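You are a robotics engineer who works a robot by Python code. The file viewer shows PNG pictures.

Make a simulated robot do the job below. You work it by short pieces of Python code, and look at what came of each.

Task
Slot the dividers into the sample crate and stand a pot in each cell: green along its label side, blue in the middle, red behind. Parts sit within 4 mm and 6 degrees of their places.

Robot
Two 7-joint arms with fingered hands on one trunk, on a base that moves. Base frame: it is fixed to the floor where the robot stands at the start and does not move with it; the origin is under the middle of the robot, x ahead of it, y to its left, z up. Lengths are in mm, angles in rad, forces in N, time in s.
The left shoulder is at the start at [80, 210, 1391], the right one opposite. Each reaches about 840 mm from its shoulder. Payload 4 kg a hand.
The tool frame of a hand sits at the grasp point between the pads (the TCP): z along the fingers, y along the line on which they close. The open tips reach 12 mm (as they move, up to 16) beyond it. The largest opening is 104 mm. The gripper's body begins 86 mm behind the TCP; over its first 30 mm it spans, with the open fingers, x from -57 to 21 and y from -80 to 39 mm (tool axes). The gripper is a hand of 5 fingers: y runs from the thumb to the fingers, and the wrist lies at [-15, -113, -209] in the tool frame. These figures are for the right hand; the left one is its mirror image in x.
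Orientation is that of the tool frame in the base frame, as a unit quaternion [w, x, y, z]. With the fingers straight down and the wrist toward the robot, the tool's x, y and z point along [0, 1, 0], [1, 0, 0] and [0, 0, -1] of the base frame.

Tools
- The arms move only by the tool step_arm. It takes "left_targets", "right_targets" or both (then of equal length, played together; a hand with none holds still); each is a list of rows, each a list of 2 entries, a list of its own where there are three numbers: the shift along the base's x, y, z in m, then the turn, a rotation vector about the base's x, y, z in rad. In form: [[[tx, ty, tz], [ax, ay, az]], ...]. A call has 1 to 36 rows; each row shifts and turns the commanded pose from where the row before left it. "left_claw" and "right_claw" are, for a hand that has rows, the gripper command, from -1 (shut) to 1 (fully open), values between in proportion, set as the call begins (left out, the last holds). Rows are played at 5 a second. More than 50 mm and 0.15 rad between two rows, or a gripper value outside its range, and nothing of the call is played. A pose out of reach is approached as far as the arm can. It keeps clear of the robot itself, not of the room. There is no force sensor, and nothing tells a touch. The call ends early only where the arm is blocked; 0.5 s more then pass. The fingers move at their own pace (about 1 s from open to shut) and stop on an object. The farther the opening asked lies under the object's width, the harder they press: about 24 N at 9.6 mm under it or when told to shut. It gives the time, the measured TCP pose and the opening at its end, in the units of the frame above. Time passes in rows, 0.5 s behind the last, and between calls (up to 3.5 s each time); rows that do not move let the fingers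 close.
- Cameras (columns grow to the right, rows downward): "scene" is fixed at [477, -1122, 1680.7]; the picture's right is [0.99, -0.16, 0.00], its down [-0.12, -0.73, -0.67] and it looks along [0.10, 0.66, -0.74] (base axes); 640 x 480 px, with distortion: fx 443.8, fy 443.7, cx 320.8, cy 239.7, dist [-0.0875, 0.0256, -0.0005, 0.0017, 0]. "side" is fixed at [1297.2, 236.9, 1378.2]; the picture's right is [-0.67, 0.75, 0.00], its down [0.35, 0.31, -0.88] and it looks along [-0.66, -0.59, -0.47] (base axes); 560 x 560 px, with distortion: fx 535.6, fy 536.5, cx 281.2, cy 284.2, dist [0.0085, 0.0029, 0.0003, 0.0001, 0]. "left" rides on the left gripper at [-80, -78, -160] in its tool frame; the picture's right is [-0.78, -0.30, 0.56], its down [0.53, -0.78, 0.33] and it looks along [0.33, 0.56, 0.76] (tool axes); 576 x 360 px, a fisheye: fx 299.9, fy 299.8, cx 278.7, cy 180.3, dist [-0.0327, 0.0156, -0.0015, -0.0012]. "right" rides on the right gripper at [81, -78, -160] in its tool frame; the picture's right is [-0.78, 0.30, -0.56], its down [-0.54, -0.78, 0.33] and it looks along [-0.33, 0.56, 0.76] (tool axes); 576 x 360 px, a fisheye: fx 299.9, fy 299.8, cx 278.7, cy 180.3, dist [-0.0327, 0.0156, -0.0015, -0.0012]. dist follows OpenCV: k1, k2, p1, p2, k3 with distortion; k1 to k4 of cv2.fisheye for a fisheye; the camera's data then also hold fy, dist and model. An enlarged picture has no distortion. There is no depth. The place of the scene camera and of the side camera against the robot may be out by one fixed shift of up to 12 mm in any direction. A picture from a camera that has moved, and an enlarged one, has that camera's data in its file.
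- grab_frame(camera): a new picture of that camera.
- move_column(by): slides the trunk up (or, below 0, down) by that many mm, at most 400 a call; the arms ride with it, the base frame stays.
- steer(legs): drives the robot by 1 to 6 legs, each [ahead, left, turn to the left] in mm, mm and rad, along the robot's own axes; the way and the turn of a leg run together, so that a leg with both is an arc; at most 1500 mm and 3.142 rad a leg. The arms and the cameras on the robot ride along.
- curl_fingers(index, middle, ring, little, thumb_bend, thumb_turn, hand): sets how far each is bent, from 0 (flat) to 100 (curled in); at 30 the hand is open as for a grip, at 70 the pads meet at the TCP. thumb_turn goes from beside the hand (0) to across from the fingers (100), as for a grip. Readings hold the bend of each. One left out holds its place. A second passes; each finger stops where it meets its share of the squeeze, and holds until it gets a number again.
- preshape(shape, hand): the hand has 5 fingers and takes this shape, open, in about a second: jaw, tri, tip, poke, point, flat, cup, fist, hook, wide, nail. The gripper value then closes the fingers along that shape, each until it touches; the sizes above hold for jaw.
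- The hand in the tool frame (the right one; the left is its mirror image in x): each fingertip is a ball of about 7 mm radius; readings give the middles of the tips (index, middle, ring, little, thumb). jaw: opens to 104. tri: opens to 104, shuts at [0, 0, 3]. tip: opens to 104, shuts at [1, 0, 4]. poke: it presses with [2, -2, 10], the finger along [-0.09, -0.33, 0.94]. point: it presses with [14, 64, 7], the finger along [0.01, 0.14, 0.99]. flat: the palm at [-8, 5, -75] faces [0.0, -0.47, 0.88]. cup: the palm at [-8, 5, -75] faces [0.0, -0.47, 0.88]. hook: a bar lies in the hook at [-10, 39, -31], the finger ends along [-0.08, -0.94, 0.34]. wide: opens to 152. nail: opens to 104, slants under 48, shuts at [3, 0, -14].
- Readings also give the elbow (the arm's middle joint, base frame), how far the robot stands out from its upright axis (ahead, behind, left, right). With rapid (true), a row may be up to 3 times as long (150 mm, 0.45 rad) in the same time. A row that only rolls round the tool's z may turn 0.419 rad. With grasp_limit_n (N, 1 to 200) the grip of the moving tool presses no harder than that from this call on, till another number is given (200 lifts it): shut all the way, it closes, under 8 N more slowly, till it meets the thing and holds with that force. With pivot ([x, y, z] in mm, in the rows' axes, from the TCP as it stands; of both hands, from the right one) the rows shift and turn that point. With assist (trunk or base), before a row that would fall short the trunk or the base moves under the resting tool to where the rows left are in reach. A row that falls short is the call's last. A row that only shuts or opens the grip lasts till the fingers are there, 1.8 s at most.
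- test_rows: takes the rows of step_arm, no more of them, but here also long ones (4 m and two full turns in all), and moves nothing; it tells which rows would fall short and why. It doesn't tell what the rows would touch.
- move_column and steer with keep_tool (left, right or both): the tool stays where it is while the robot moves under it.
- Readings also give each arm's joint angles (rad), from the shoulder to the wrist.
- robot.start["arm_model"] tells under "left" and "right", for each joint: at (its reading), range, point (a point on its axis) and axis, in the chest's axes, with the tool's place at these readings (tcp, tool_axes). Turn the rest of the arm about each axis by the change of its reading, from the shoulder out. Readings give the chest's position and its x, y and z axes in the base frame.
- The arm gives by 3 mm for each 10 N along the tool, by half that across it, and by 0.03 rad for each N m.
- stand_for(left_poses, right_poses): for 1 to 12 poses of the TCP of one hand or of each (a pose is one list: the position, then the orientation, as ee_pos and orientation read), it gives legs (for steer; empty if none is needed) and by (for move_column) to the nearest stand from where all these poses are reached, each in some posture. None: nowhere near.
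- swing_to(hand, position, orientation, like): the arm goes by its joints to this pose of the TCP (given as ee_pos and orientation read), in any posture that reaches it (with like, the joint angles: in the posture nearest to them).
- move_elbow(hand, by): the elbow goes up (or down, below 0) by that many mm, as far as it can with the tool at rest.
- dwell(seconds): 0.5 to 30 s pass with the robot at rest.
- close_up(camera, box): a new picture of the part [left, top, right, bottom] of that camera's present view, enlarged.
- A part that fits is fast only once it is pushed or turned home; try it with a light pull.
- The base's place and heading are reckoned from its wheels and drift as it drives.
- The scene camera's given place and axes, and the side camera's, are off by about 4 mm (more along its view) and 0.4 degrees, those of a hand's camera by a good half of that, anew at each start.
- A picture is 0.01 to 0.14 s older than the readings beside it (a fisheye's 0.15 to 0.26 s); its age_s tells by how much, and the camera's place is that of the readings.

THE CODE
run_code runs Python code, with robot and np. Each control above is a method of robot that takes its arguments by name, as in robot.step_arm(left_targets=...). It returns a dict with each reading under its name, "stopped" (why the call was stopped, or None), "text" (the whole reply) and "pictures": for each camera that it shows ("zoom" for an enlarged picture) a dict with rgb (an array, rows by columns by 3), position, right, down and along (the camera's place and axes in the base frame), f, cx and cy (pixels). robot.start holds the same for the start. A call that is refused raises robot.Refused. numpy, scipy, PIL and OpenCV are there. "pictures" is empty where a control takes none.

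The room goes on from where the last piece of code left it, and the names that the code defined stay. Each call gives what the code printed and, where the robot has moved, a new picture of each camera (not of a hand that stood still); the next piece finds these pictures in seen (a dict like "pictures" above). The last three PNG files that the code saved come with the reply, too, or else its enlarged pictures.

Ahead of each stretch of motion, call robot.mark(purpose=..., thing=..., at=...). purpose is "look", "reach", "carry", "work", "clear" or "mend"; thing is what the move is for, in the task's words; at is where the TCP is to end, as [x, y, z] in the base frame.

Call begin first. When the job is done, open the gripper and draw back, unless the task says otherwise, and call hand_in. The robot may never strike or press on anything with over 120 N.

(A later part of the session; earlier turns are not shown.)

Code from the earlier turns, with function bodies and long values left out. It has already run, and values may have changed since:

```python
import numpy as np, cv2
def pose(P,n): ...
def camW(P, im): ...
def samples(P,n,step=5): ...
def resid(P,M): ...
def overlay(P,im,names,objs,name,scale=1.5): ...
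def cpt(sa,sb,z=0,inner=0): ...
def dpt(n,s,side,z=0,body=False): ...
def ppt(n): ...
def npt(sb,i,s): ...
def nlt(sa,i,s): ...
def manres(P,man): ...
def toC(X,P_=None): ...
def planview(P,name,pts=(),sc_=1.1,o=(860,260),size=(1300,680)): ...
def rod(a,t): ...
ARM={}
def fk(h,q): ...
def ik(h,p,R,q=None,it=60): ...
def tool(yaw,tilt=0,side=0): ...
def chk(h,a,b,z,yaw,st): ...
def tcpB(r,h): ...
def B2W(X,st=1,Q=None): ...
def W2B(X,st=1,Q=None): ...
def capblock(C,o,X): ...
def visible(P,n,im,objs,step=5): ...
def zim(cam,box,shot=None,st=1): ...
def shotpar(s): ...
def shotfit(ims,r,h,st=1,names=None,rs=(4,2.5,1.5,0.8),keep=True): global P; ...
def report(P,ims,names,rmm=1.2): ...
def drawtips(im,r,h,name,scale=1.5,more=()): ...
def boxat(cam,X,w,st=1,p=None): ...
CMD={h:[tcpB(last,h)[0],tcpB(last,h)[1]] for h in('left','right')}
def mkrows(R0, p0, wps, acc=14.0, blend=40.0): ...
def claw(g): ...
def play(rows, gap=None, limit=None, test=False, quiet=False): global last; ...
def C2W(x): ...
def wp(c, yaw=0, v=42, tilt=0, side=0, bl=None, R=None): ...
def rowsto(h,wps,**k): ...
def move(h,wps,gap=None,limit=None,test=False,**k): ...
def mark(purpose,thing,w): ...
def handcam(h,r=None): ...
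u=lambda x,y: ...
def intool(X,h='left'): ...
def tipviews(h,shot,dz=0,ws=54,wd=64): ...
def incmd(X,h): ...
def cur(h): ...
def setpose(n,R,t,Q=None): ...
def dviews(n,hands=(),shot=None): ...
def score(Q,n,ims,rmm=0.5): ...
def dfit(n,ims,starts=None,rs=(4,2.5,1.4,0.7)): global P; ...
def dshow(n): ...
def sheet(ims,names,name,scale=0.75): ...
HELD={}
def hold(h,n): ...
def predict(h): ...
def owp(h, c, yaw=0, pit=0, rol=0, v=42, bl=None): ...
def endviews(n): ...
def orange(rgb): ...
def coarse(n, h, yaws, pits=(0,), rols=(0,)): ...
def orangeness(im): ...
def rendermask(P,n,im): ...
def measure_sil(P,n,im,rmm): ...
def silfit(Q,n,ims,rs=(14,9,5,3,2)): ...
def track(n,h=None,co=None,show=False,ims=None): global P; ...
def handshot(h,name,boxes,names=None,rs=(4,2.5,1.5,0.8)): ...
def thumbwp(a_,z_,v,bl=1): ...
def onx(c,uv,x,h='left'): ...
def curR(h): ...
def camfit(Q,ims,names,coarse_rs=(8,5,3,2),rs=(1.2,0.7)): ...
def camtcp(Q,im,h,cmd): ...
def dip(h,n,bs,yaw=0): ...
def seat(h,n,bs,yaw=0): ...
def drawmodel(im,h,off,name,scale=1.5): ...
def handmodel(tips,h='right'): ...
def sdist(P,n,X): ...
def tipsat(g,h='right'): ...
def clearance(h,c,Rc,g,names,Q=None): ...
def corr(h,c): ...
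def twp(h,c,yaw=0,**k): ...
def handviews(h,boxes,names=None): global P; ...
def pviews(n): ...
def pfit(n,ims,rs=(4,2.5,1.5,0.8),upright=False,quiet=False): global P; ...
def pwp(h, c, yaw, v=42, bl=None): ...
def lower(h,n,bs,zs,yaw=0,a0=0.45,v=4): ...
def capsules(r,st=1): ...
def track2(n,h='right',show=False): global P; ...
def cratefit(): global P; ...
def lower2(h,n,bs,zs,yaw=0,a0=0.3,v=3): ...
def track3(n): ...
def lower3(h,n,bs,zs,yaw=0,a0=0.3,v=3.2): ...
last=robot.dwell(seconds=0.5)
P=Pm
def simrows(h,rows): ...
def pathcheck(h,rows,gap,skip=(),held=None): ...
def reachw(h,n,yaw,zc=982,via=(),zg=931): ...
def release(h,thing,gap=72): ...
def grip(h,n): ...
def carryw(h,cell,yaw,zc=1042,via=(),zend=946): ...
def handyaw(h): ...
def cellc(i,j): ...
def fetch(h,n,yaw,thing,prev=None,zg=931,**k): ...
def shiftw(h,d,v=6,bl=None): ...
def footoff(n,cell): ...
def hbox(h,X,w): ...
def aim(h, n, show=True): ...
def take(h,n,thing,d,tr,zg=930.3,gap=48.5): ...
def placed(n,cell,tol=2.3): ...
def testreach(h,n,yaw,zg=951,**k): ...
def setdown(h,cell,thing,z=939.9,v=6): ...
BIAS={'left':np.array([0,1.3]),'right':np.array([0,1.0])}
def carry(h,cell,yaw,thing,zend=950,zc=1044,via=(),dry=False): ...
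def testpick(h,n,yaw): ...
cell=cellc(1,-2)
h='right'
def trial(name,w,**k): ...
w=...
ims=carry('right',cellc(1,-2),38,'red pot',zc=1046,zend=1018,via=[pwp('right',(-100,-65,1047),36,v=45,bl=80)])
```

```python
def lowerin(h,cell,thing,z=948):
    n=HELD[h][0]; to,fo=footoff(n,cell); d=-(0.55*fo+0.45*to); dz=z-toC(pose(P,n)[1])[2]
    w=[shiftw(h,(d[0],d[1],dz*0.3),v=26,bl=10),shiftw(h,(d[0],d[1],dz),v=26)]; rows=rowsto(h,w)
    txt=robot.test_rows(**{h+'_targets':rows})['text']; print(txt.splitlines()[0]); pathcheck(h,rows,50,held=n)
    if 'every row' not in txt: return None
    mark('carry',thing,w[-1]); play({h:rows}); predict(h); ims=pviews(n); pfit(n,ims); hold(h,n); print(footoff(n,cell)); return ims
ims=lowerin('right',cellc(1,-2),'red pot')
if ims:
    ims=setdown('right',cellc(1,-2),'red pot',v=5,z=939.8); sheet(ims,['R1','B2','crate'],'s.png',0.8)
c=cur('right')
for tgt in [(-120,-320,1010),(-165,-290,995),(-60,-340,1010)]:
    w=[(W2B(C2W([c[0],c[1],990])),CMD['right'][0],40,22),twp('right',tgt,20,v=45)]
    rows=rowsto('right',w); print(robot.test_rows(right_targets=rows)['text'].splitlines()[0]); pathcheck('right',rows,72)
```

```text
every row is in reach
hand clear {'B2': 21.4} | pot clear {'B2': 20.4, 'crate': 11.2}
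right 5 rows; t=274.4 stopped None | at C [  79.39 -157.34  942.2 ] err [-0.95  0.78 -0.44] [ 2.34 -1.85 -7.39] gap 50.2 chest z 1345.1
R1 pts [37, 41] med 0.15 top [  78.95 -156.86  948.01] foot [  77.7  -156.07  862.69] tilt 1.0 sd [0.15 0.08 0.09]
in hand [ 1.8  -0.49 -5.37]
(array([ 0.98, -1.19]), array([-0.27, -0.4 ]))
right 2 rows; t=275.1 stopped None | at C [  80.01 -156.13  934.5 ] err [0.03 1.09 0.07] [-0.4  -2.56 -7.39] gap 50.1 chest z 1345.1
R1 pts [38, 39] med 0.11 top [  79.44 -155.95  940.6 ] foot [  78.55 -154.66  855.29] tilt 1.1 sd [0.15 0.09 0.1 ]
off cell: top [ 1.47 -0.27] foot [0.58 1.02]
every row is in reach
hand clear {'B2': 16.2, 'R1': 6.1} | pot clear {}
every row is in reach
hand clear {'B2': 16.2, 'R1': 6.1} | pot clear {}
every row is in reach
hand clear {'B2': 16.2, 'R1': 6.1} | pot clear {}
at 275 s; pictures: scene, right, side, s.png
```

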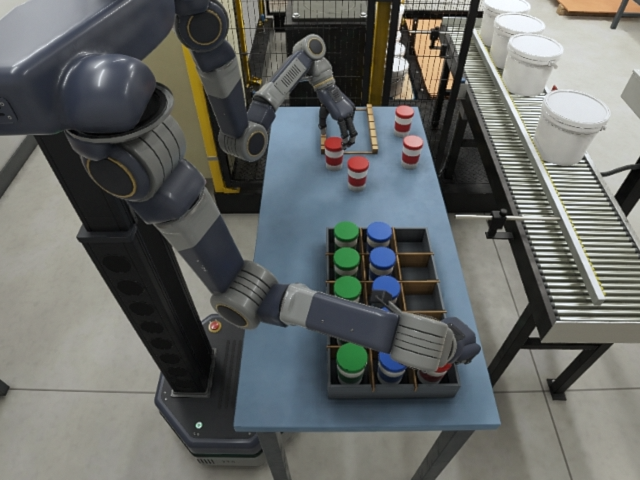

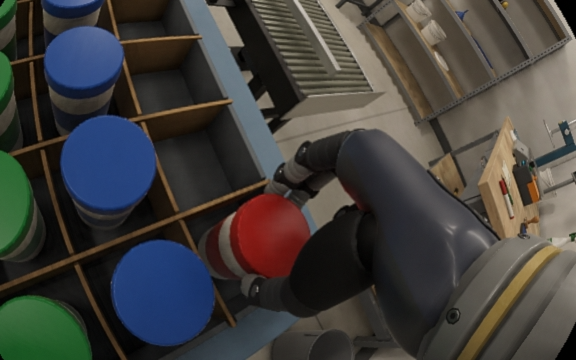

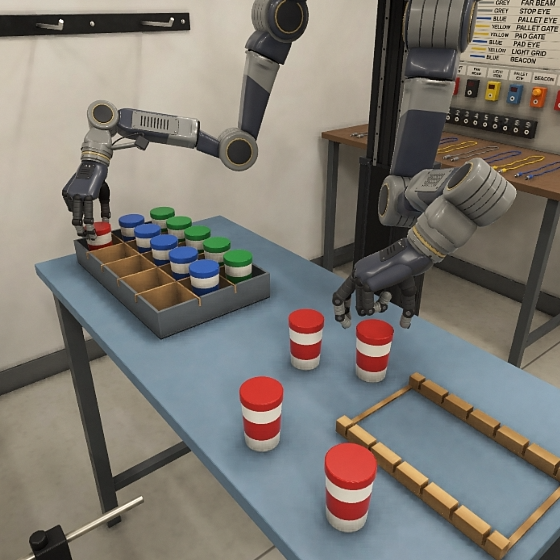

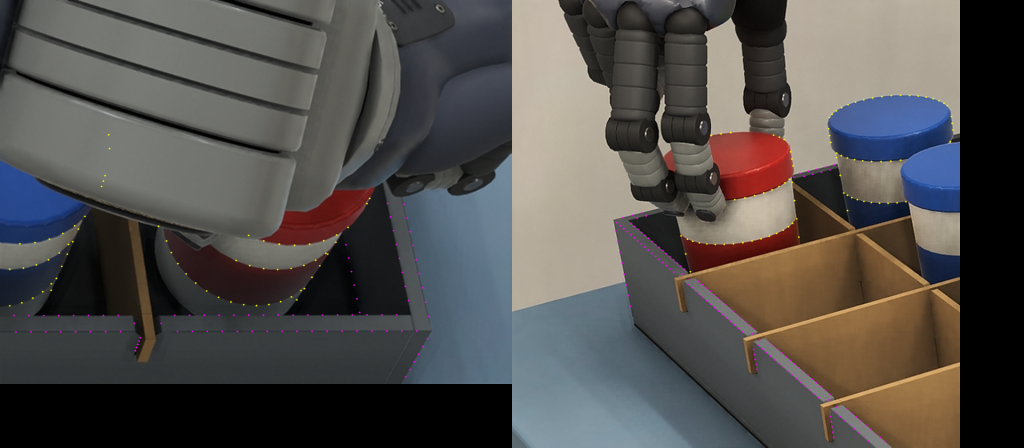

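```python
release('right','red pot')
c=cur('right')
w=[(W2B(C2W([c[0],c[1],992])),CMD['right'][0],40,22),twp('right',(-165,-295,1000),15,v=45)]
mark('clear','red pot',w[-1]); move('right',w)
pfit('R1',pviews('R1'))
for n in ('R2','R3','R4','R5'): pfit(n,pviews(n),upright=True)
d,tr=aim('left','R2')
```

```text
right 1 rows; t=276.6 stopped None | at C [  80.12 -156.22  935.2 ] err [0.13 0.99 0.77] [-0.4  -2.56 -7.39] gap 75.0 chest z 1345.1
right 11 rows; t=279.2 stopped None | at C [-165.67 -293.95  997.8 ] err [ 0.28  0.78 -1.2 ] [-4.01 -4.47 -4.23] gap 75.2 chest z 1346.0
R1 pts [82, 64] med 0.13 top [  78.91 -154.62  940.21] foot [  78.89 -154.68  854.88] tilt 0.0 sd [0.07 0.07 0.07]
R2 pts [77, 86] med 0.16 top [-95.5  495.78 935.17] foot [-95.5  495.78 849.84] tilt 0.0 sd [0.06 0.06]
R3 pts [86, 86] med 0.18 top [-34.25 406.55 935.17] foot [-34.25 406.55 849.84] tilt 0.0 sd [0.05 0.06]
R4 pts [86, 83] med 0.20 top [126.75 502.99 935.17] foot [126.75 502.99 849.84] tilt 0.0 sd [0.06 0.06]
R5 pts [86, 86] med 0.20 top [123.26 660.48 935.17] foot [123.26 660.48 849.84] tilt 0.0 sd [0.05 0.05]
pts 0 median px nan in1px nan
sd [2.5 2.5 2.5 7.  7.  7. ] rot [-0.08 -0.06 -4.5 ] true tcp [-95.57 495.85 951.  ] true-cmd [-5.48 -0.87  0.7 ] expected [-5.44 -0.91  0.7 ]
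pot - tcp [  0.06  -0.07 -15.83]
at 279 s; pictures: scene, right, side, s.png
```

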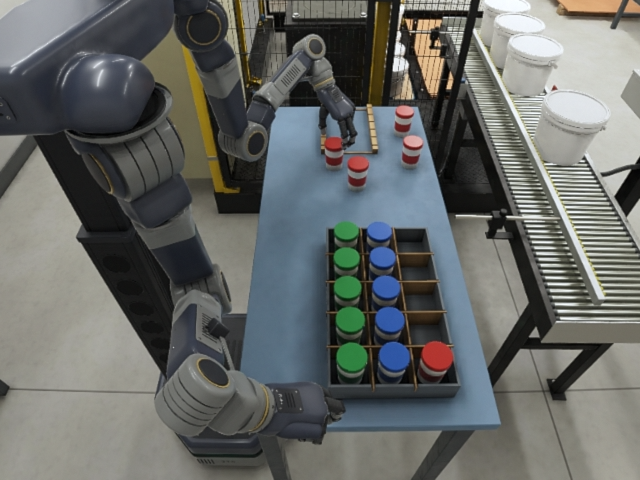

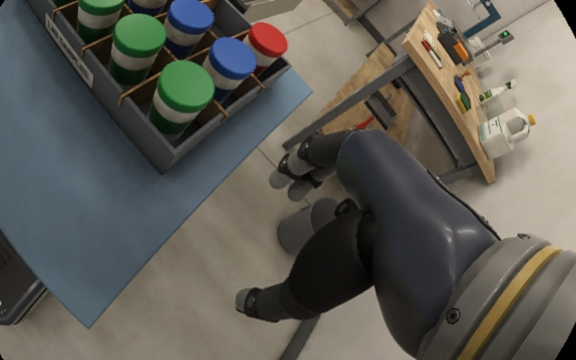

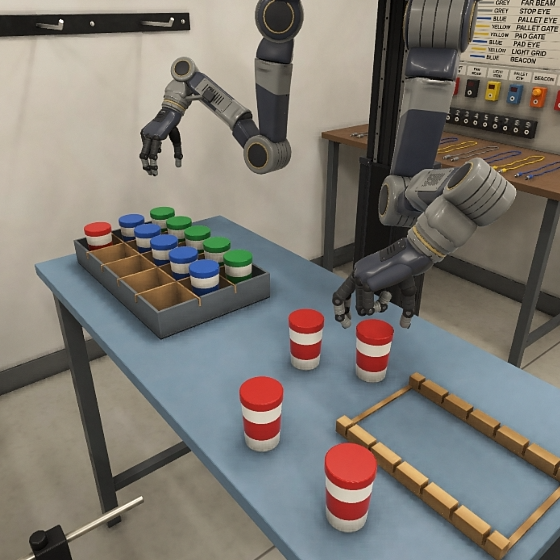

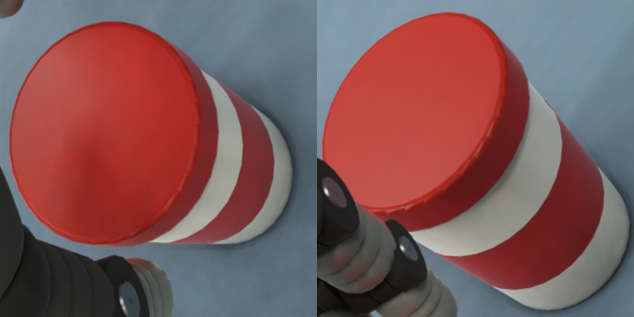

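```python
_zim=zim
def zim(cam,box,shot=None,st=1):
    im=_zim(cam,box,shot,st)
    if cam in('left','right'):
        o=camW(P,im)['position']
        def dseg(c):
            a,b=np.array(c[0]),np.array(c[1]); s=np.clip((o-a)@(b-a)/max((b-a)@(b-a),1e-9),0,1); return np.linalg.norm(a+s*(b-a)-o)-c[2]
        im['caps']=[c for c in im['caps'] if dseg(c)>8]
    return im
d,tr=aim('left','R2')
```

```text
pts 153 median px 0.35 in1px 0.88
sd [0.22 0.24 0.2  0.96 1.13 0.6 ] rot [ 5.28 -6.49  0.1 ] true tcp [-95.44 496.15 950.51] true-cmd [-5.35 -0.57  0.21] expected [-5.44 -0.91  0.7 ]
pot - tcp [ -0.07  -0.37 -15.33]
at 279 s; pictures: s.png
```

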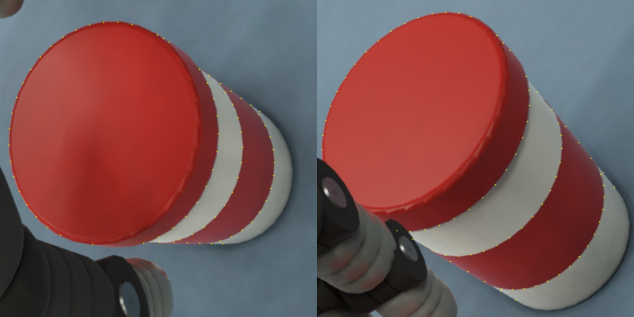

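```python
tr[2]=950.8
ims=take('left','R2','red pot',d,tr)
BIAS['left']=np.array([0.,2.0])
ims=carry('left',cellc(1,-1),-42,'red pot',zc=1044)
print('elbow',toC(B2W(np.array(last['left_elbow']))),last['left_joint angles'])
if ims: sheet(ims,['R2','R1','B3','crate'],'s.png',0.8)
```

```text
left 2 rows; t=280.1 stopped None | at C [-92.79 497.27 931.2 ] err [-2.46  1.32  1.4 ] [-2.49  7.6  -4.23] gap 74.4 chest z 1346.0
left 1 rows; t=281.4 stopped None | at C [-92.78 497.17 931.5 ] err [-2.46  1.22  1.7 ] [-2.49  7.6  -4.23] gap 48.7 chest z 1346.0
R2 pts [64, 65] med 0.12 top [-96.03 496.11 935.19] foot [-95.78 496.01 849.86] tilt 0.2 sd [0.1  0.09 0.06]
in hand [-4.32 -3.99 -5.39]
tips [[-9.2, 29.8, 4.6], [9.2, 30.6, 4.2], [23.9, -7.3, -59.9], [35.5, -6.4, -67.2], [-0.1, -34.7, 2.8]]
22 every row is in reach
hand clear {'B3': 20.7, 'R1': 12.9} | pot clear {'R3': 23.7, 'crate': 7.1, 'G5': 28.8, 'B4': 19.5, 'B5': 19.8, 'B1': 20.1, 'B3': 19.8, 'R1': 17.2}
left 22 rows; t=287.0 stopped None | at C [ 79.07 -80.4  947.2 ] err [-2.18  0.37  1.11] [-0.42  6.11 -4.1 ] gap 49.8 chest z 1345.7
R2 pts [52, 50] med 0.23 top [ 78.21 -78.89 950.3 ] foot [ 78.23 -78.44 864.97] tilt 0.3 sd [0.09 0.09 0.08]
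in hand [-0.91 -3.32 -4.2 ]
off [ 0.25 -0.97]
elbow [-164.08  256.61 1146.1 ] [-0.45, 0.895, -0.719, 0.799, 0.393, -0.929, 0.257]
at 287 s; pictures: scene, left, side, s.png
```

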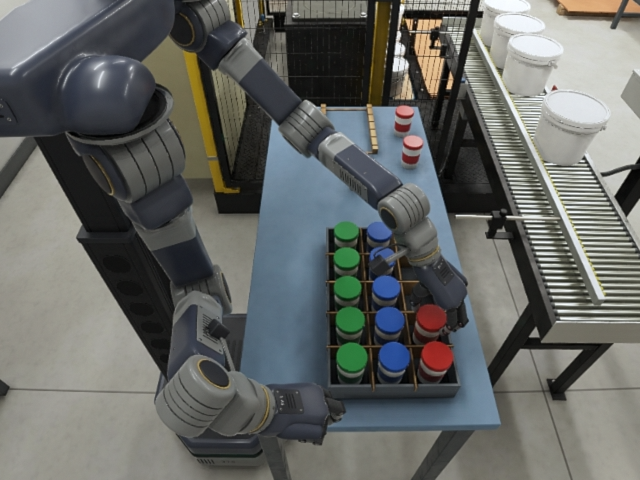

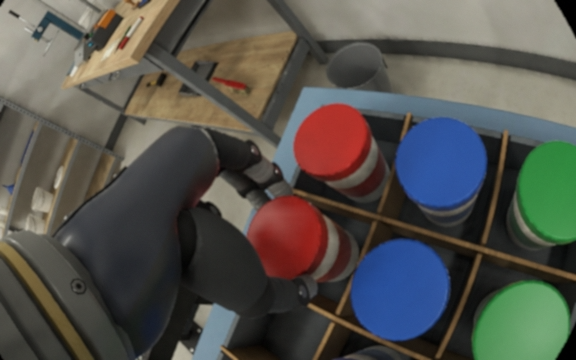

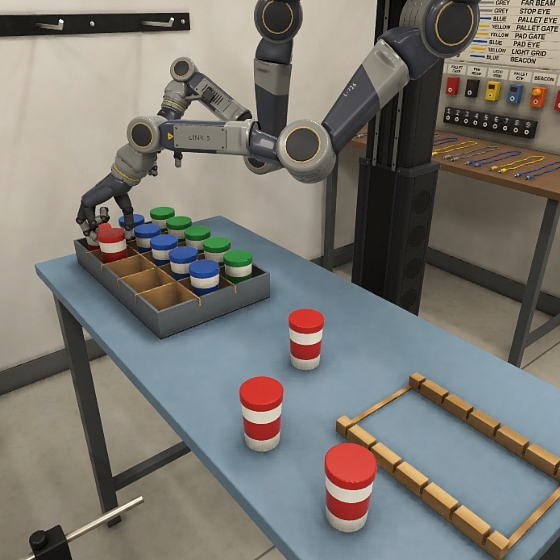

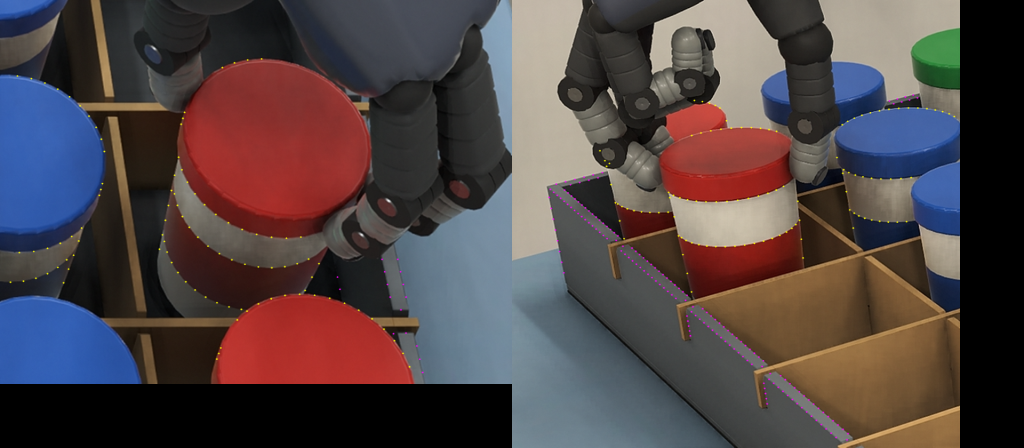

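```python
ims=setdown('left',cellc(1,-1),'red pot',v=5)
if placed('R2',cellc(1,-1)) and testreach('left','R3',-45):
    fetch('left','R3',-45,'red pot',prev='red pot',zg=951); pfit('R2',pviews('R2')); pfit('R1',pviews('R1')); d,tr=aim('left','R3')
```

```text
left 3 rows; t=288.2 stopped None | at C [ 80.15 -80.23 937.  ] err [-0.94 -0.38  1.31] [-0.42  6.11 -4.1 ] gap 50.1 chest z 1345.7
R2 pts [46, 50] med 0.19 top [ 77.83 -77.59 940.39] foot [ 77.29 -78.36 855.06] tilt 0.6 sd [0.1  0.09 0.07]
off cell: top [-0.14  0.32] foot [-0.68 -0.45]
16 every row is in reach
hand clear {'B1': 29.8, 'R1': 9.7, 'B3': 16.3, 'R2': 4.9, 'R3': 11.3} | pot clear {}
left 1 rows; t=289.5 stopped None | at C [ 77.7  -79.39 937.8 ] err [-3.24  0.82  2.11] [-0.42  6.11 -4.1 ] gap 72.0 chest z 1345.7
left 16 rows; t=293.8 stopped None | at C [-30.78 407.37 951.8 ] err [-1.52  0.39  1.5 ] [-1.83 12.03  6.53] gap 72.5 chest z 1346.7
elbow [-356.34  383.52 1050.6 ]
R2 pts [70, 65] med 0.24 top [ 77.36 -77.82 940.22] foot [ 77.24 -78.33 854.89] tilt 0.4 sd [0.07 0.07 0.07]
R1 pts [82, 45] med 0.18 top [  78.81 -154.67  940.15] foot [  78.84 -154.79  854.82] tilt 0.1 sd [0.07 0.08 0.08]
pts 75 median px 0.42 in1px 0.87
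sd [0.39 0.8  0.23 1.72 1.76 6.7 ] rot [ 7.02 -9.06 -6.46] true tcp [-34.6  408.92 951.09] true-cmd [-5.39  1.72  0.79] expected [-5.03 -0.63  0.7 ]
pot - tcp [  0.36  -2.37 -15.91]
at 294 s; pictures: scene, left, side, s.png
```

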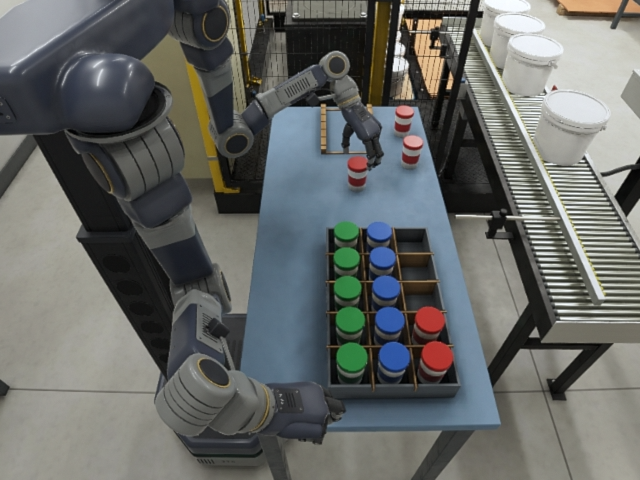

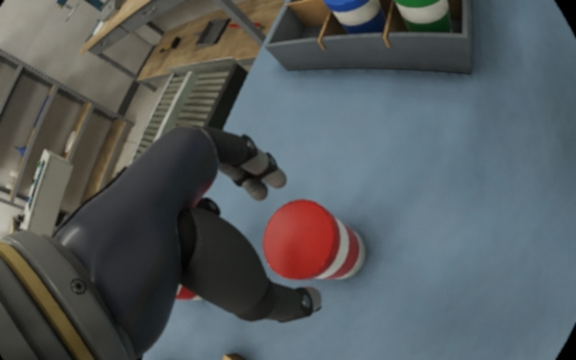

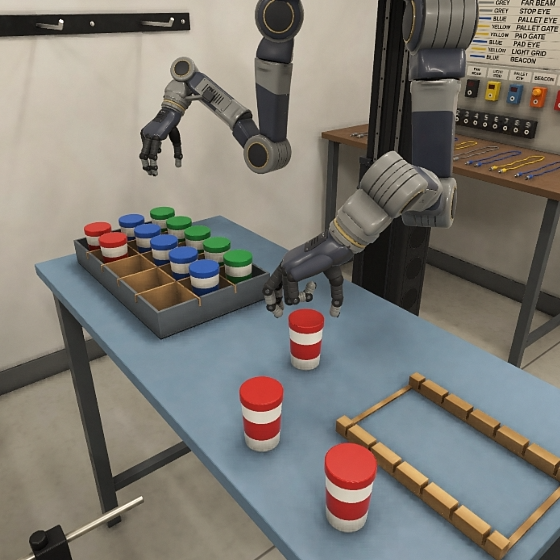

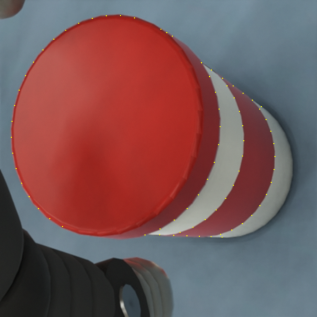

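```python
ims=take('left','R3','red pot',d,tr)
BIAS['left']=np.array([0.,0.2])
ims=carry('left',cellc(1,0),-45,'red pot',zc=1044)
if ims: sheet(ims,['R3','R2','B1','crate'],'s.png',0.8)
```

```text
left 2 rows; t=294.5 stopped None | at C [-31.66 406.52 931.1 ] err [-2.51  2.09  1.59] [-1.83 12.03  6.53] gap 72.5 chest z 1346.7
left 1 rows; t=295.6 stopped None | at C [-31.73 406.31 930.9 ] err [-2.61  1.89  1.39] [-1.21 10.13  6.53] gap 49.4 chest z 1346.7
R3 pts [63, 65] med 0.10 top [-31.67 404.14 935.38] foot [-32.58 404.84 850.06] tilt 0.8 sd [0.1  0.09 0.06]
in hand [-2.48 -1.5  -5.87]
tips [[-8.7, 31.8, 3.9], [8.9, 32.9, 4.6], [24.7, -6.7, -60.6], [35.7, -6.8, -66.4], [-0.5, -32.0, 3.1]]
18 every row is in reach
hand clear {'B1': 20.1, 'R2': 14.4} | pot clear {'crate': 8.7, 'B4': 19.5, 'B5': 20.0, 'B1': 19.8, 'R2': 20.5}
left 18 rows; t=300.3 stopped None | at C [ 77.7    0.74 947.4 ] err [-1.17  1.13  1.75] [ 2.14  6.72 -2.35] gap 50.6 chest z 1346.9
R3 pts [51, 52] med 0.18 top [ 78.14   0.77 951.71] foot [ 76.17  -0.77 866.41] tilt 1.7 sd [0.09 0.09 0.07]
in hand [ 0.06 -1.23 -6.07]
off [0.17 0.92]
at 300 s; pictures: scene, left, side, s.png
```

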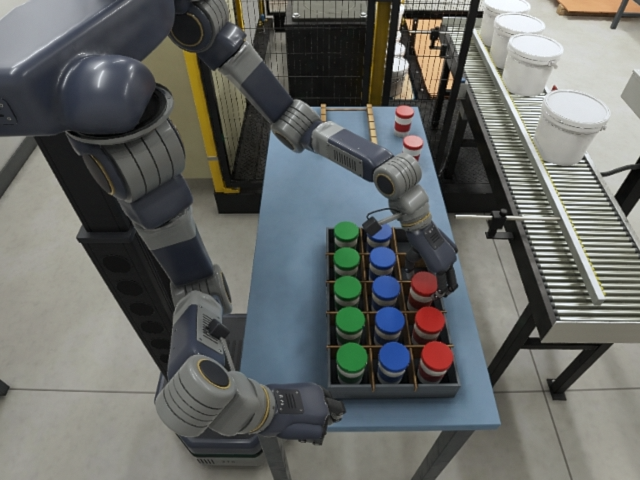

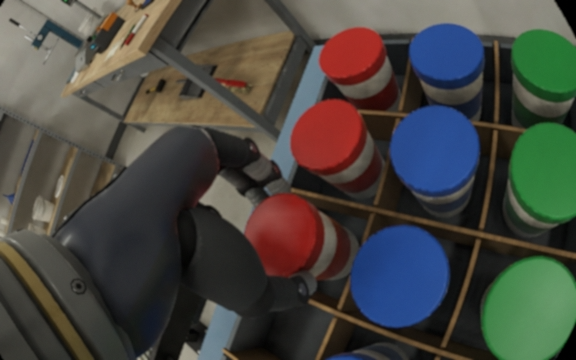

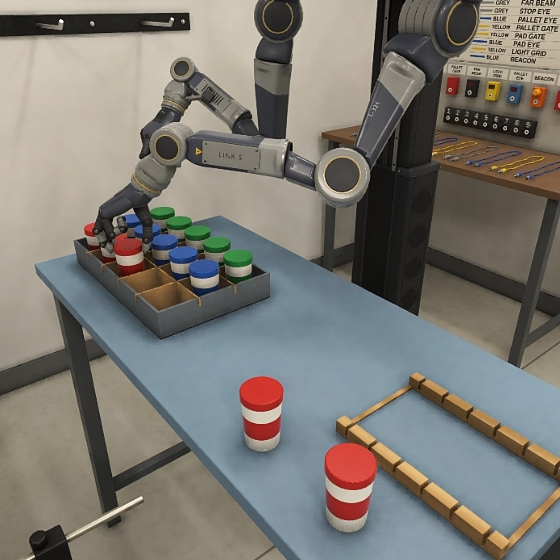

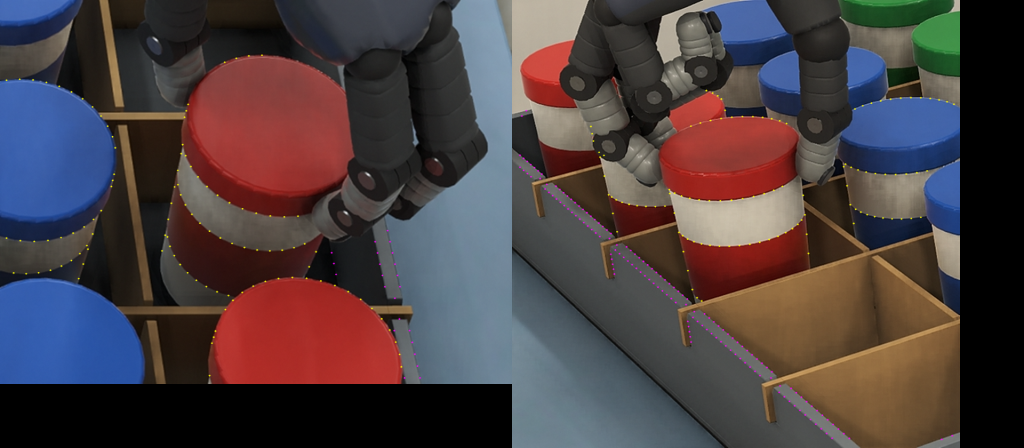

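```python
ims=setdown('left',cellc(1,0),'red pot',v=5)
if placed('R3',cellc(1,0)) and testreach('left','R4',-35):
    fetch('left','R4',-35,'red pot',prev='red pot',zg=951); pfit('R3',pviews('R3')); d,tr=aim('left','R4')
```

```text
left 3 rows; t=301.4 stopped None | at C [ 77.37  -1.74 936.5 ] err [-2.76 -1.06  2.65] [ 2.14  6.71 -4.25] gap 50.6 chest z 1347.0
R3 pts [45, 49] med 0.17 top [ 78.51   0.61 940.71] foot [ 76.76  -0.84 855.41] tilt 1.5 sd [0.09 0.09 0.07]
off cell: top [0.55 0.76] foot [-1.21 -0.69]
16 every row is in reach
hand clear {'B1': 17.7, 'R2': 9.5, 'R3': 7.1, 'B5': 28.4, 'R4': 11.3} | pot clear {}
left 1 rows; t=302.9 stopped None | at C [ 77.77  -0.36 935.4 ] err [-2.16  0.24  1.55] [ 2.76  4.82 -2.33] gap 70.7 chest z 1346.9
left 16 rows; t=307.3 stopped None | at C [130.63 503.77 950.7 ] err [-1.44  1.08  0.4 ] [-2.09  9.98 -1.5 ] gap 70.9 chest z 1346.6
elbow [-236.86  478.82 1118.4 ]
R3 pts [71, 65] med 0.24 top [ 77.07  -0.12 940.25] foot [ 76.91  -0.57 854.92] tilt 0.3 sd [0.07 0.07 0.06]
pts 74 median px 0.37 in1px 0.86
sd [0.38 0.8  0.23 1.7  1.74 6.69] rot [ 6.08 -6.32 -5.48] true tcp [126.   504.2  950.53] true-cmd [-6.22  1.28  0.23] expected [-5.46  0.09  0.7 ]
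pot - tcp [  0.75  -1.21 -15.36]
at 307 s; pictures: scene, left, side, s.png
```

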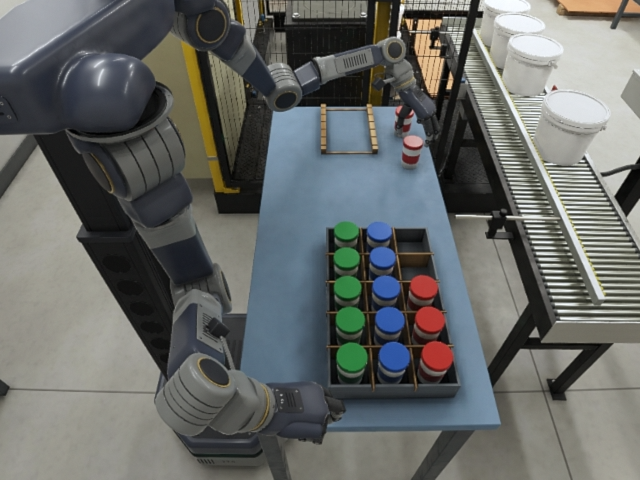

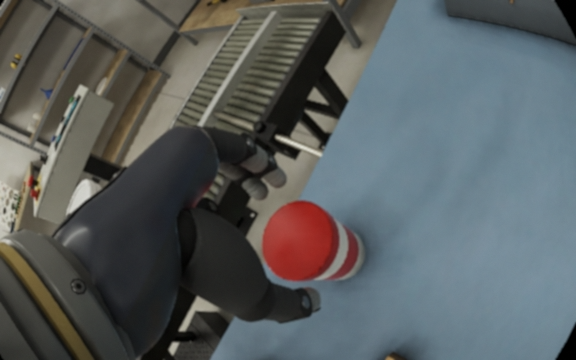

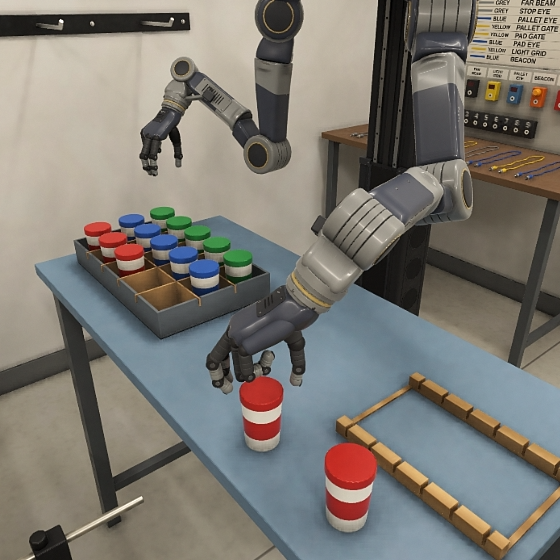

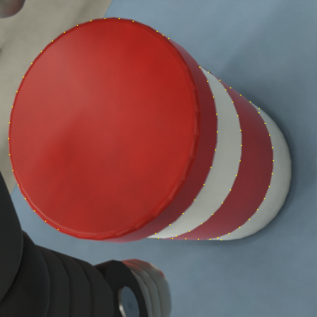

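```python
d[:2]=[0.1,-0.6]
ims=take('left','R4','red pot',d,tr)
BIAS['left']=np.array([0.,0.5])
ims=carry('left',cellc(1,1),-45,'red pot',zc=1022)
if ims: sheet(ims,['R4','R3','B5','crate'],'s.png',0.8)
```

```text
left 2 rows; t=308.1 stopped None | at C [129.11 502.42 930.2 ] err [-3.15  0.58  0.13] [-1.3   8.14 -1.5 ] gap 70.9 chest z 1346.6
left 1 rows; t=309.4 stopped None | at C [129.18 502.63 930.6 ] err [-3.05  0.78  0.53] [-1.3   8.14 -1.5 ] gap 50.2 chest z 1346.6
R4 pts [73, 61] med 0.10 top [127.37 502.31 935.12] foot [127.04 502.25 849.79] tilt 0.2 sd [0.09 0.09 0.06]
in hand [-2.85 -4.04 -5.05]
tips [[-8.1, 31.9, 4.0], [9.6, 32.8, 3.8], [25.5, -6.4, -60.4], [35.8, -7.3, -67.0], [-0.5, -33.7, 2.0]]
16 every row is in reach
hand clear {'B5': 21.6, 'R3': 15.1} | pot clear {'crate': 8.8, 'B4': 28.7, 'B5': 20.1, 'R3': 21.9}
left 16 rows; t=313.6 stopped None | at C [ 78.27  77.12 947.9 ] err [-2.78  0.11  1.43] [-5.65 10.22 -2.34] gap 50.2 chest z 1347.0
R4 pts [47, 53] med 0.17 top [ 78.47  79.15 949.93] foot [ 78.27  78.28 864.6 ] tilt 0.6 sd [0.09 0.09 0.06]
in hand [-0.6  -3.01 -3.47]
off [0.51 1.53]
at 314 s; pictures: scene, left, side, s.png
```

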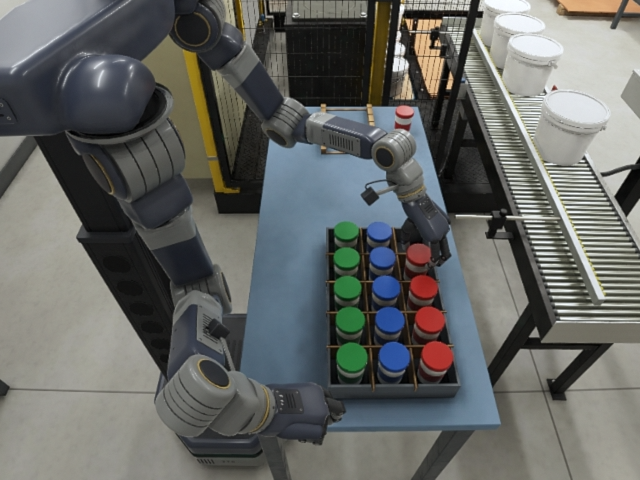

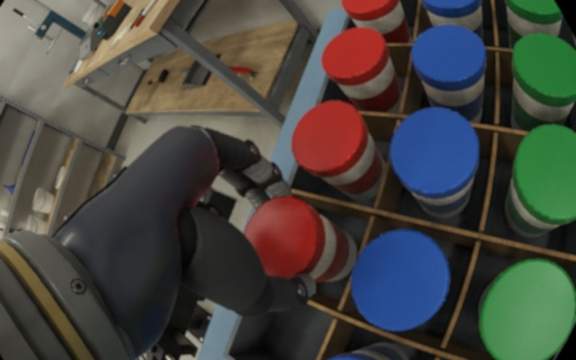

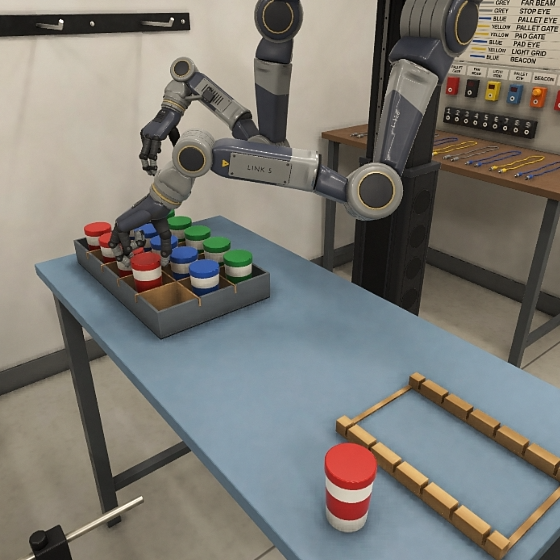

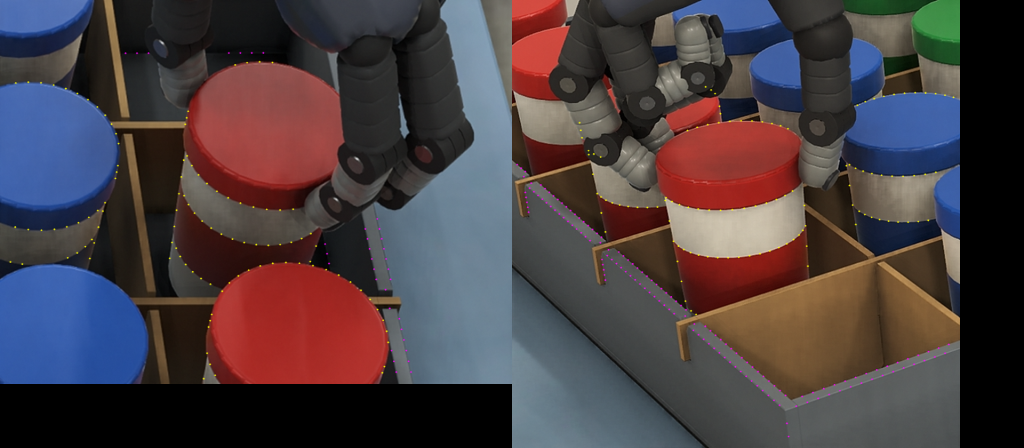

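```python
ims=setdown('left',cellc(1,1),'red pot',v=5)
print(placed('R4',cellc(1,1)))
for y in (0,10,20): testpick('left','R5',y)
```

```text
left 3 rows; t=314.8 stopped None | at C [ 77.49  76.29 938.1 ] err [-3.13  0.39  1.66] [-3.12  8.94 -2.33] gap 50.0 chest z 1347.1
R4 pts [44, 49] med 0.18 top [ 77.59  77.96 940.76] foot [ 75.53  76.2  855.47] tilt 1.8 sd [0.09 0.1  0.07]
off cell: top [-0.38  0.35] foot [-2.44 -1.41]
False
0 [0.32, 0.47, 0.55] every row is in reach
10 [0.42, 0.56, 0.64] every row is in reach
20 [0.49, 0.62, 0.7] every row is in reach
at 315 s; pictures: scene, left, side, 1281_zoom.png, 1282_zoom.png
```

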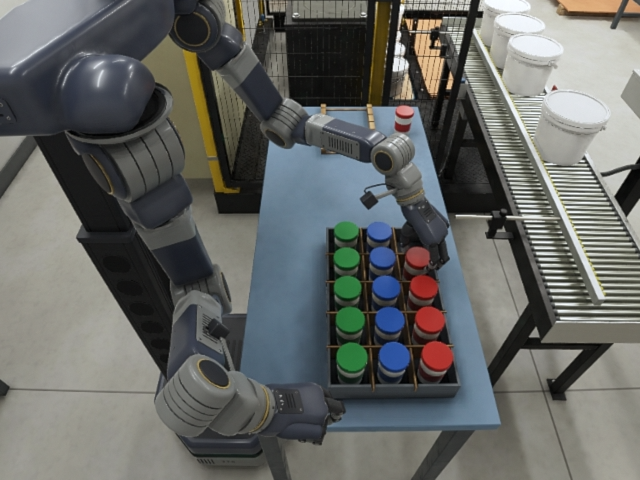

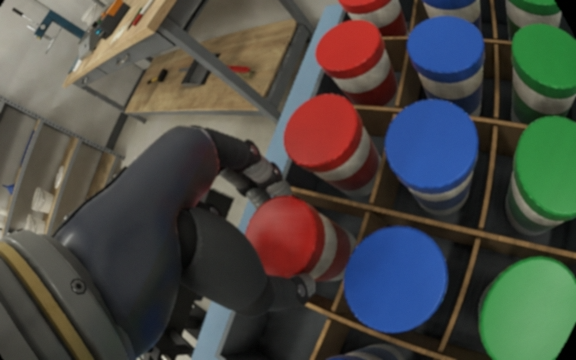

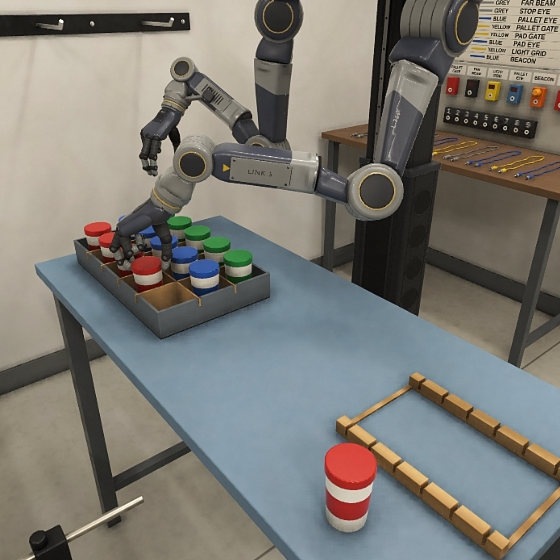

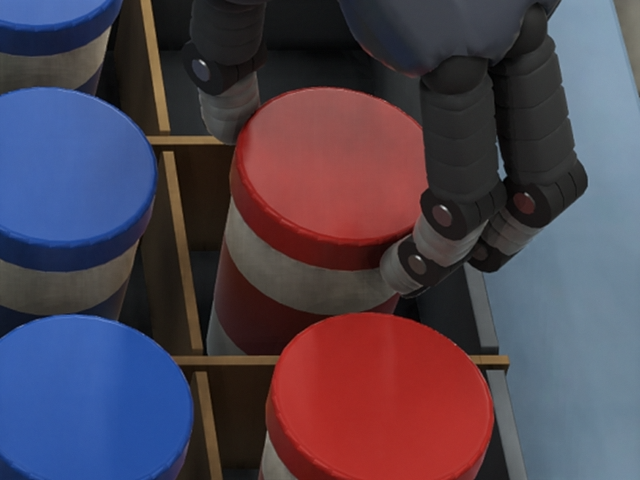

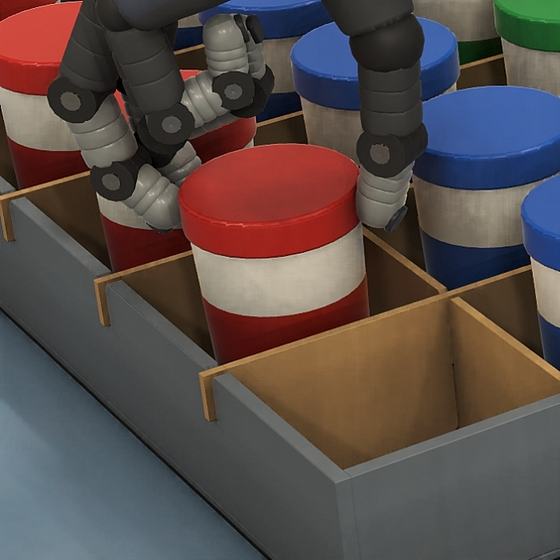

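```python
if testreach('left','R5',8):
    fetch('left','R5',8,'red pot',prev='red pot',zg=951); pfit('R4',pviews('R4')); d,tr=aim('left','R5')
```

```text
18 every row is in reach
hand clear {'B4': 29.1, 'R3': 9.4, 'R4': 5.7, 'B5': 17.1, 'R5': 11.3} | pot clear {}
left 1 rows; t=316.3 stopped None | at C [ 77.23  76.66 937.4 ] err [-3.33  0.79  0.96] [ 5.1   9.53 -4.22] gap 73.2 chest z 1347.1
left 18 rows; t=321.0 stopped None | at C [126.52 660.47 950.8 ] err [-2.87  0.49  0.5 ] [-5.64  2.87 -0.92] gap 73.1 chest z 1346.1
elbow [-240.47  499.62 1127.8 ]
R4 pts [64, 65] med 0.21 top [ 75.76  76.69 940.2 ] foot [ 75.6   76.23 854.87] tilt 0.3 sd [0.07 0.08 0.06]
pts 69 median px 0.36 in1px 0.9
sd [0.65 0.63 0.24 1.76 1.78 6.69] rot [ 3.25 -5.37 -5.71] true tcp [121.54 660.42 950.08] true-cmd [-7.89 -0.   -0.22] expected [-6.17  0.08  0.7 ]
pot - tcp [  1.72   0.06 -14.91]
at 321 s; pictures: scene, left, side, s.png
```

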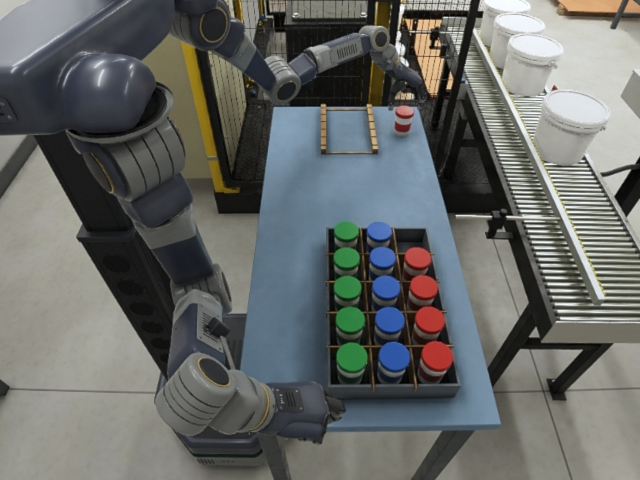

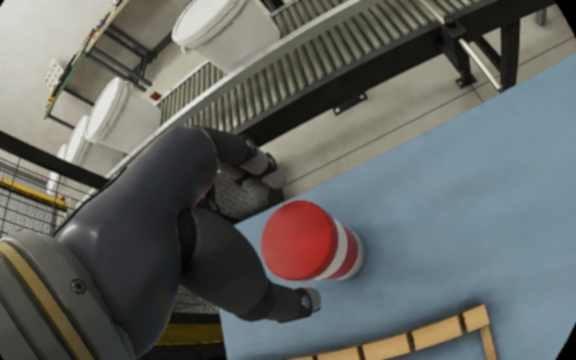

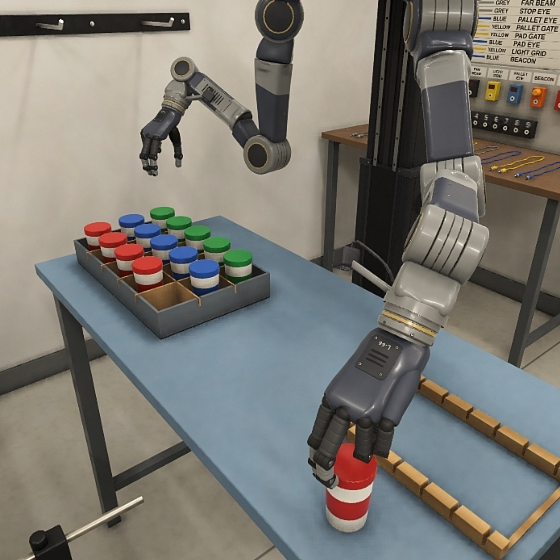

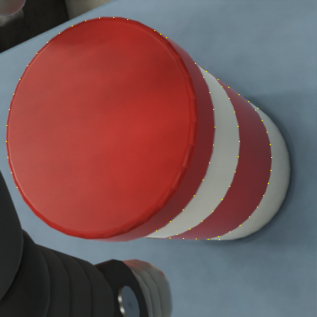

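```python
d[:2]=[0.9,0.0]
ims=take('left','R5','red pot',d,tr,zg=930.0)
BIAS['left']=np.array([0.3,1.2])
ims=carry('left',cellc(1,2),-45,'red pot',zc=1022)
if ims: sheet(ims,['R5','R4','B4','crate'],'s.png',0.8)
```

```text
left 2 rows; t=321.8 stopped None | at C [128.59 658.16 932.1 ] err [-2.06 -1.98  1.88] [-5.64  2.87 -0.92] gap 73.1 chest z 1346.1
left 1 rows; t=322.9 stopped None | at C [128.52 658.65 931.8 ] err [-2.06 -1.48  1.58] [-5.64  2.87 -0.92] gap 48.7 chest z 1346.1
R5 pts [70, 45] med 0.16 top [124.6  660.41 935.25] foot [124.43 660.01 849.92] tilt 0.3 sd [0.13 0.09 0.07]
in hand [ 0.78 -5.68 -5.03]
tips [[-7.9, 32.3, 3.7], [8.9, 33.1, 3.4], [25.3, -6.7, -60.1], [35.5, -8.2, -66.4], [-0.2, -31.7, 3.0]]
18 every row is in reach
hand clear {'B4': 21.5, 'R4': 16.0} | pot clear {'crate': 9.2, 'B4': 21.9, 'R4': 26.2}
left 18 rows; t=327.4 stopped None | at C [ 78.49 153.24 947.4 ] err [-3.1  -1.03  0.92] [-0.53  5.05  2.1 ] gap 50.6 chest z 1346.9
R5 pts [47, 54] med 0.15 top [ 79.14 154.   950.52] foot [ 76.99 153.61 865.22] tilt 1.5 sd [0.09 0.09 0.06]
in hand [-2.09 -1.07 -4.05]
off [ 1.17 -1.37]
at 327 s; pictures: scene, left, side, s.png
```

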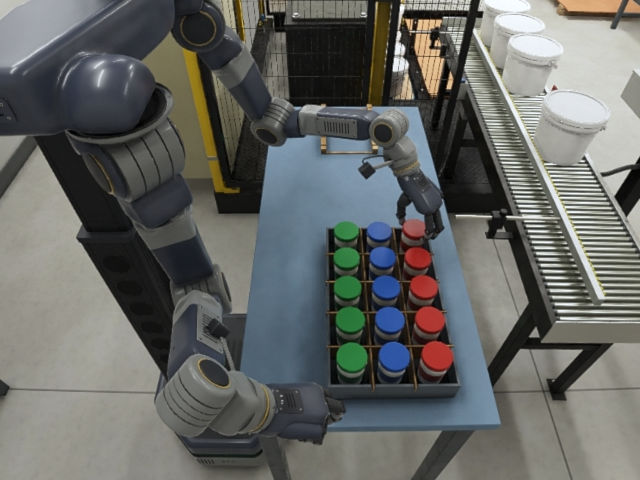

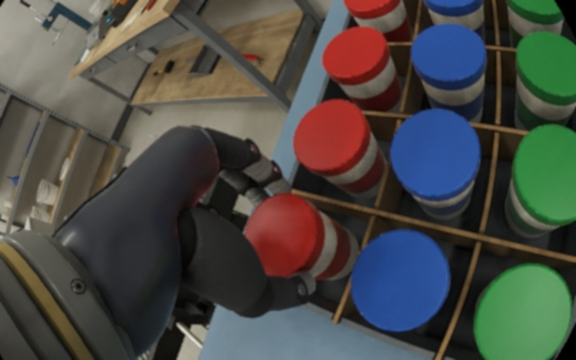

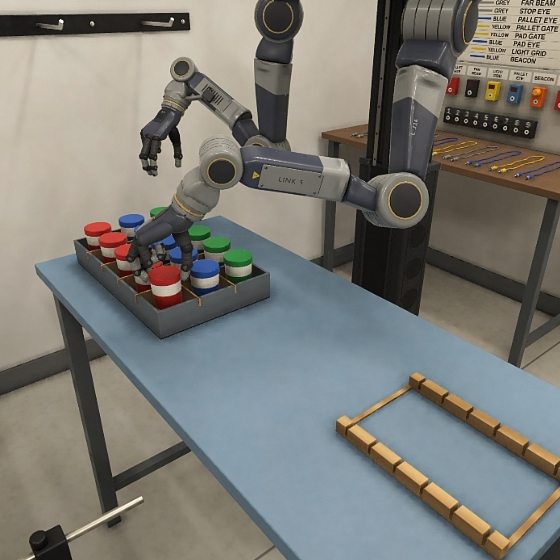

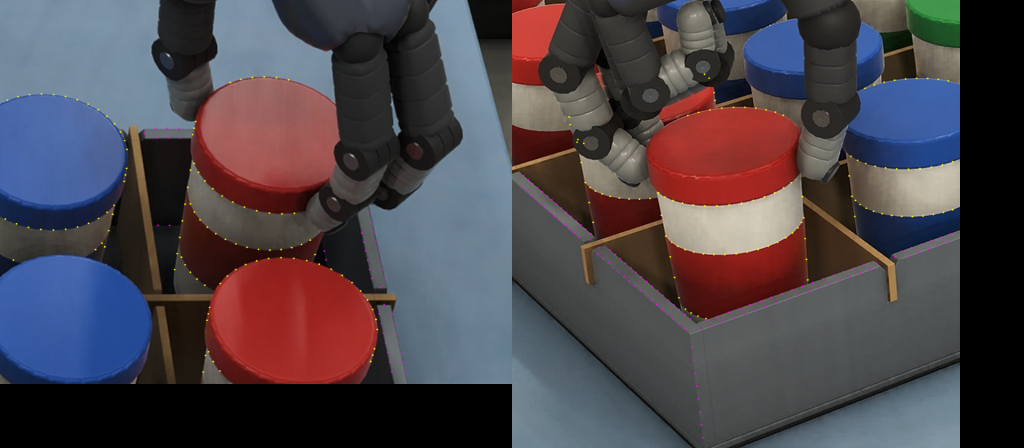

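```python
cell=np.array(cellc(1,2))
ims=setdown('left',cell+[0.5,0.3],'red pot',v=5)
print(footoff('R5',cell))
c=cur('left')
wl=[(W2B(C2W([c[0],c[1],992])),CMD['left'][0],40,22),twp('left',(-90,380,1020),-45,v=45)]
rows=rowsto('left',wl); print(robot.test_rows(left_targets=rows)['text'].splitlines()[0]); pathcheck('left',rows,72)
```

```text
left 3 rows; t=328.4 stopped None | at C [ 79.28 155.99 937.8 ] err [-2.69 -0.22  1.94] [-1.16  6.95  2.1 ] gap 50.4 chest z 1346.9
R5 pts [40, 47] med 0.11 top [ 79.85 157.02 940.67] foot [ 77.66 156.3  855.37] tilt 1.5 sd [0.09 0.1  0.06]
off cell: top [1.38 1.34] foot [-0.81  0.63]
(array([1.88, 1.64]), array([-0.31,  0.93]))
every row is in reach
hand clear {'B4': 19.4, 'R4': 13.2, 'R5': 7.5} | pot clear {}
at 328 s; pictures: scene, left, side, 1304_zoom.png, 1305_zoom.png
```

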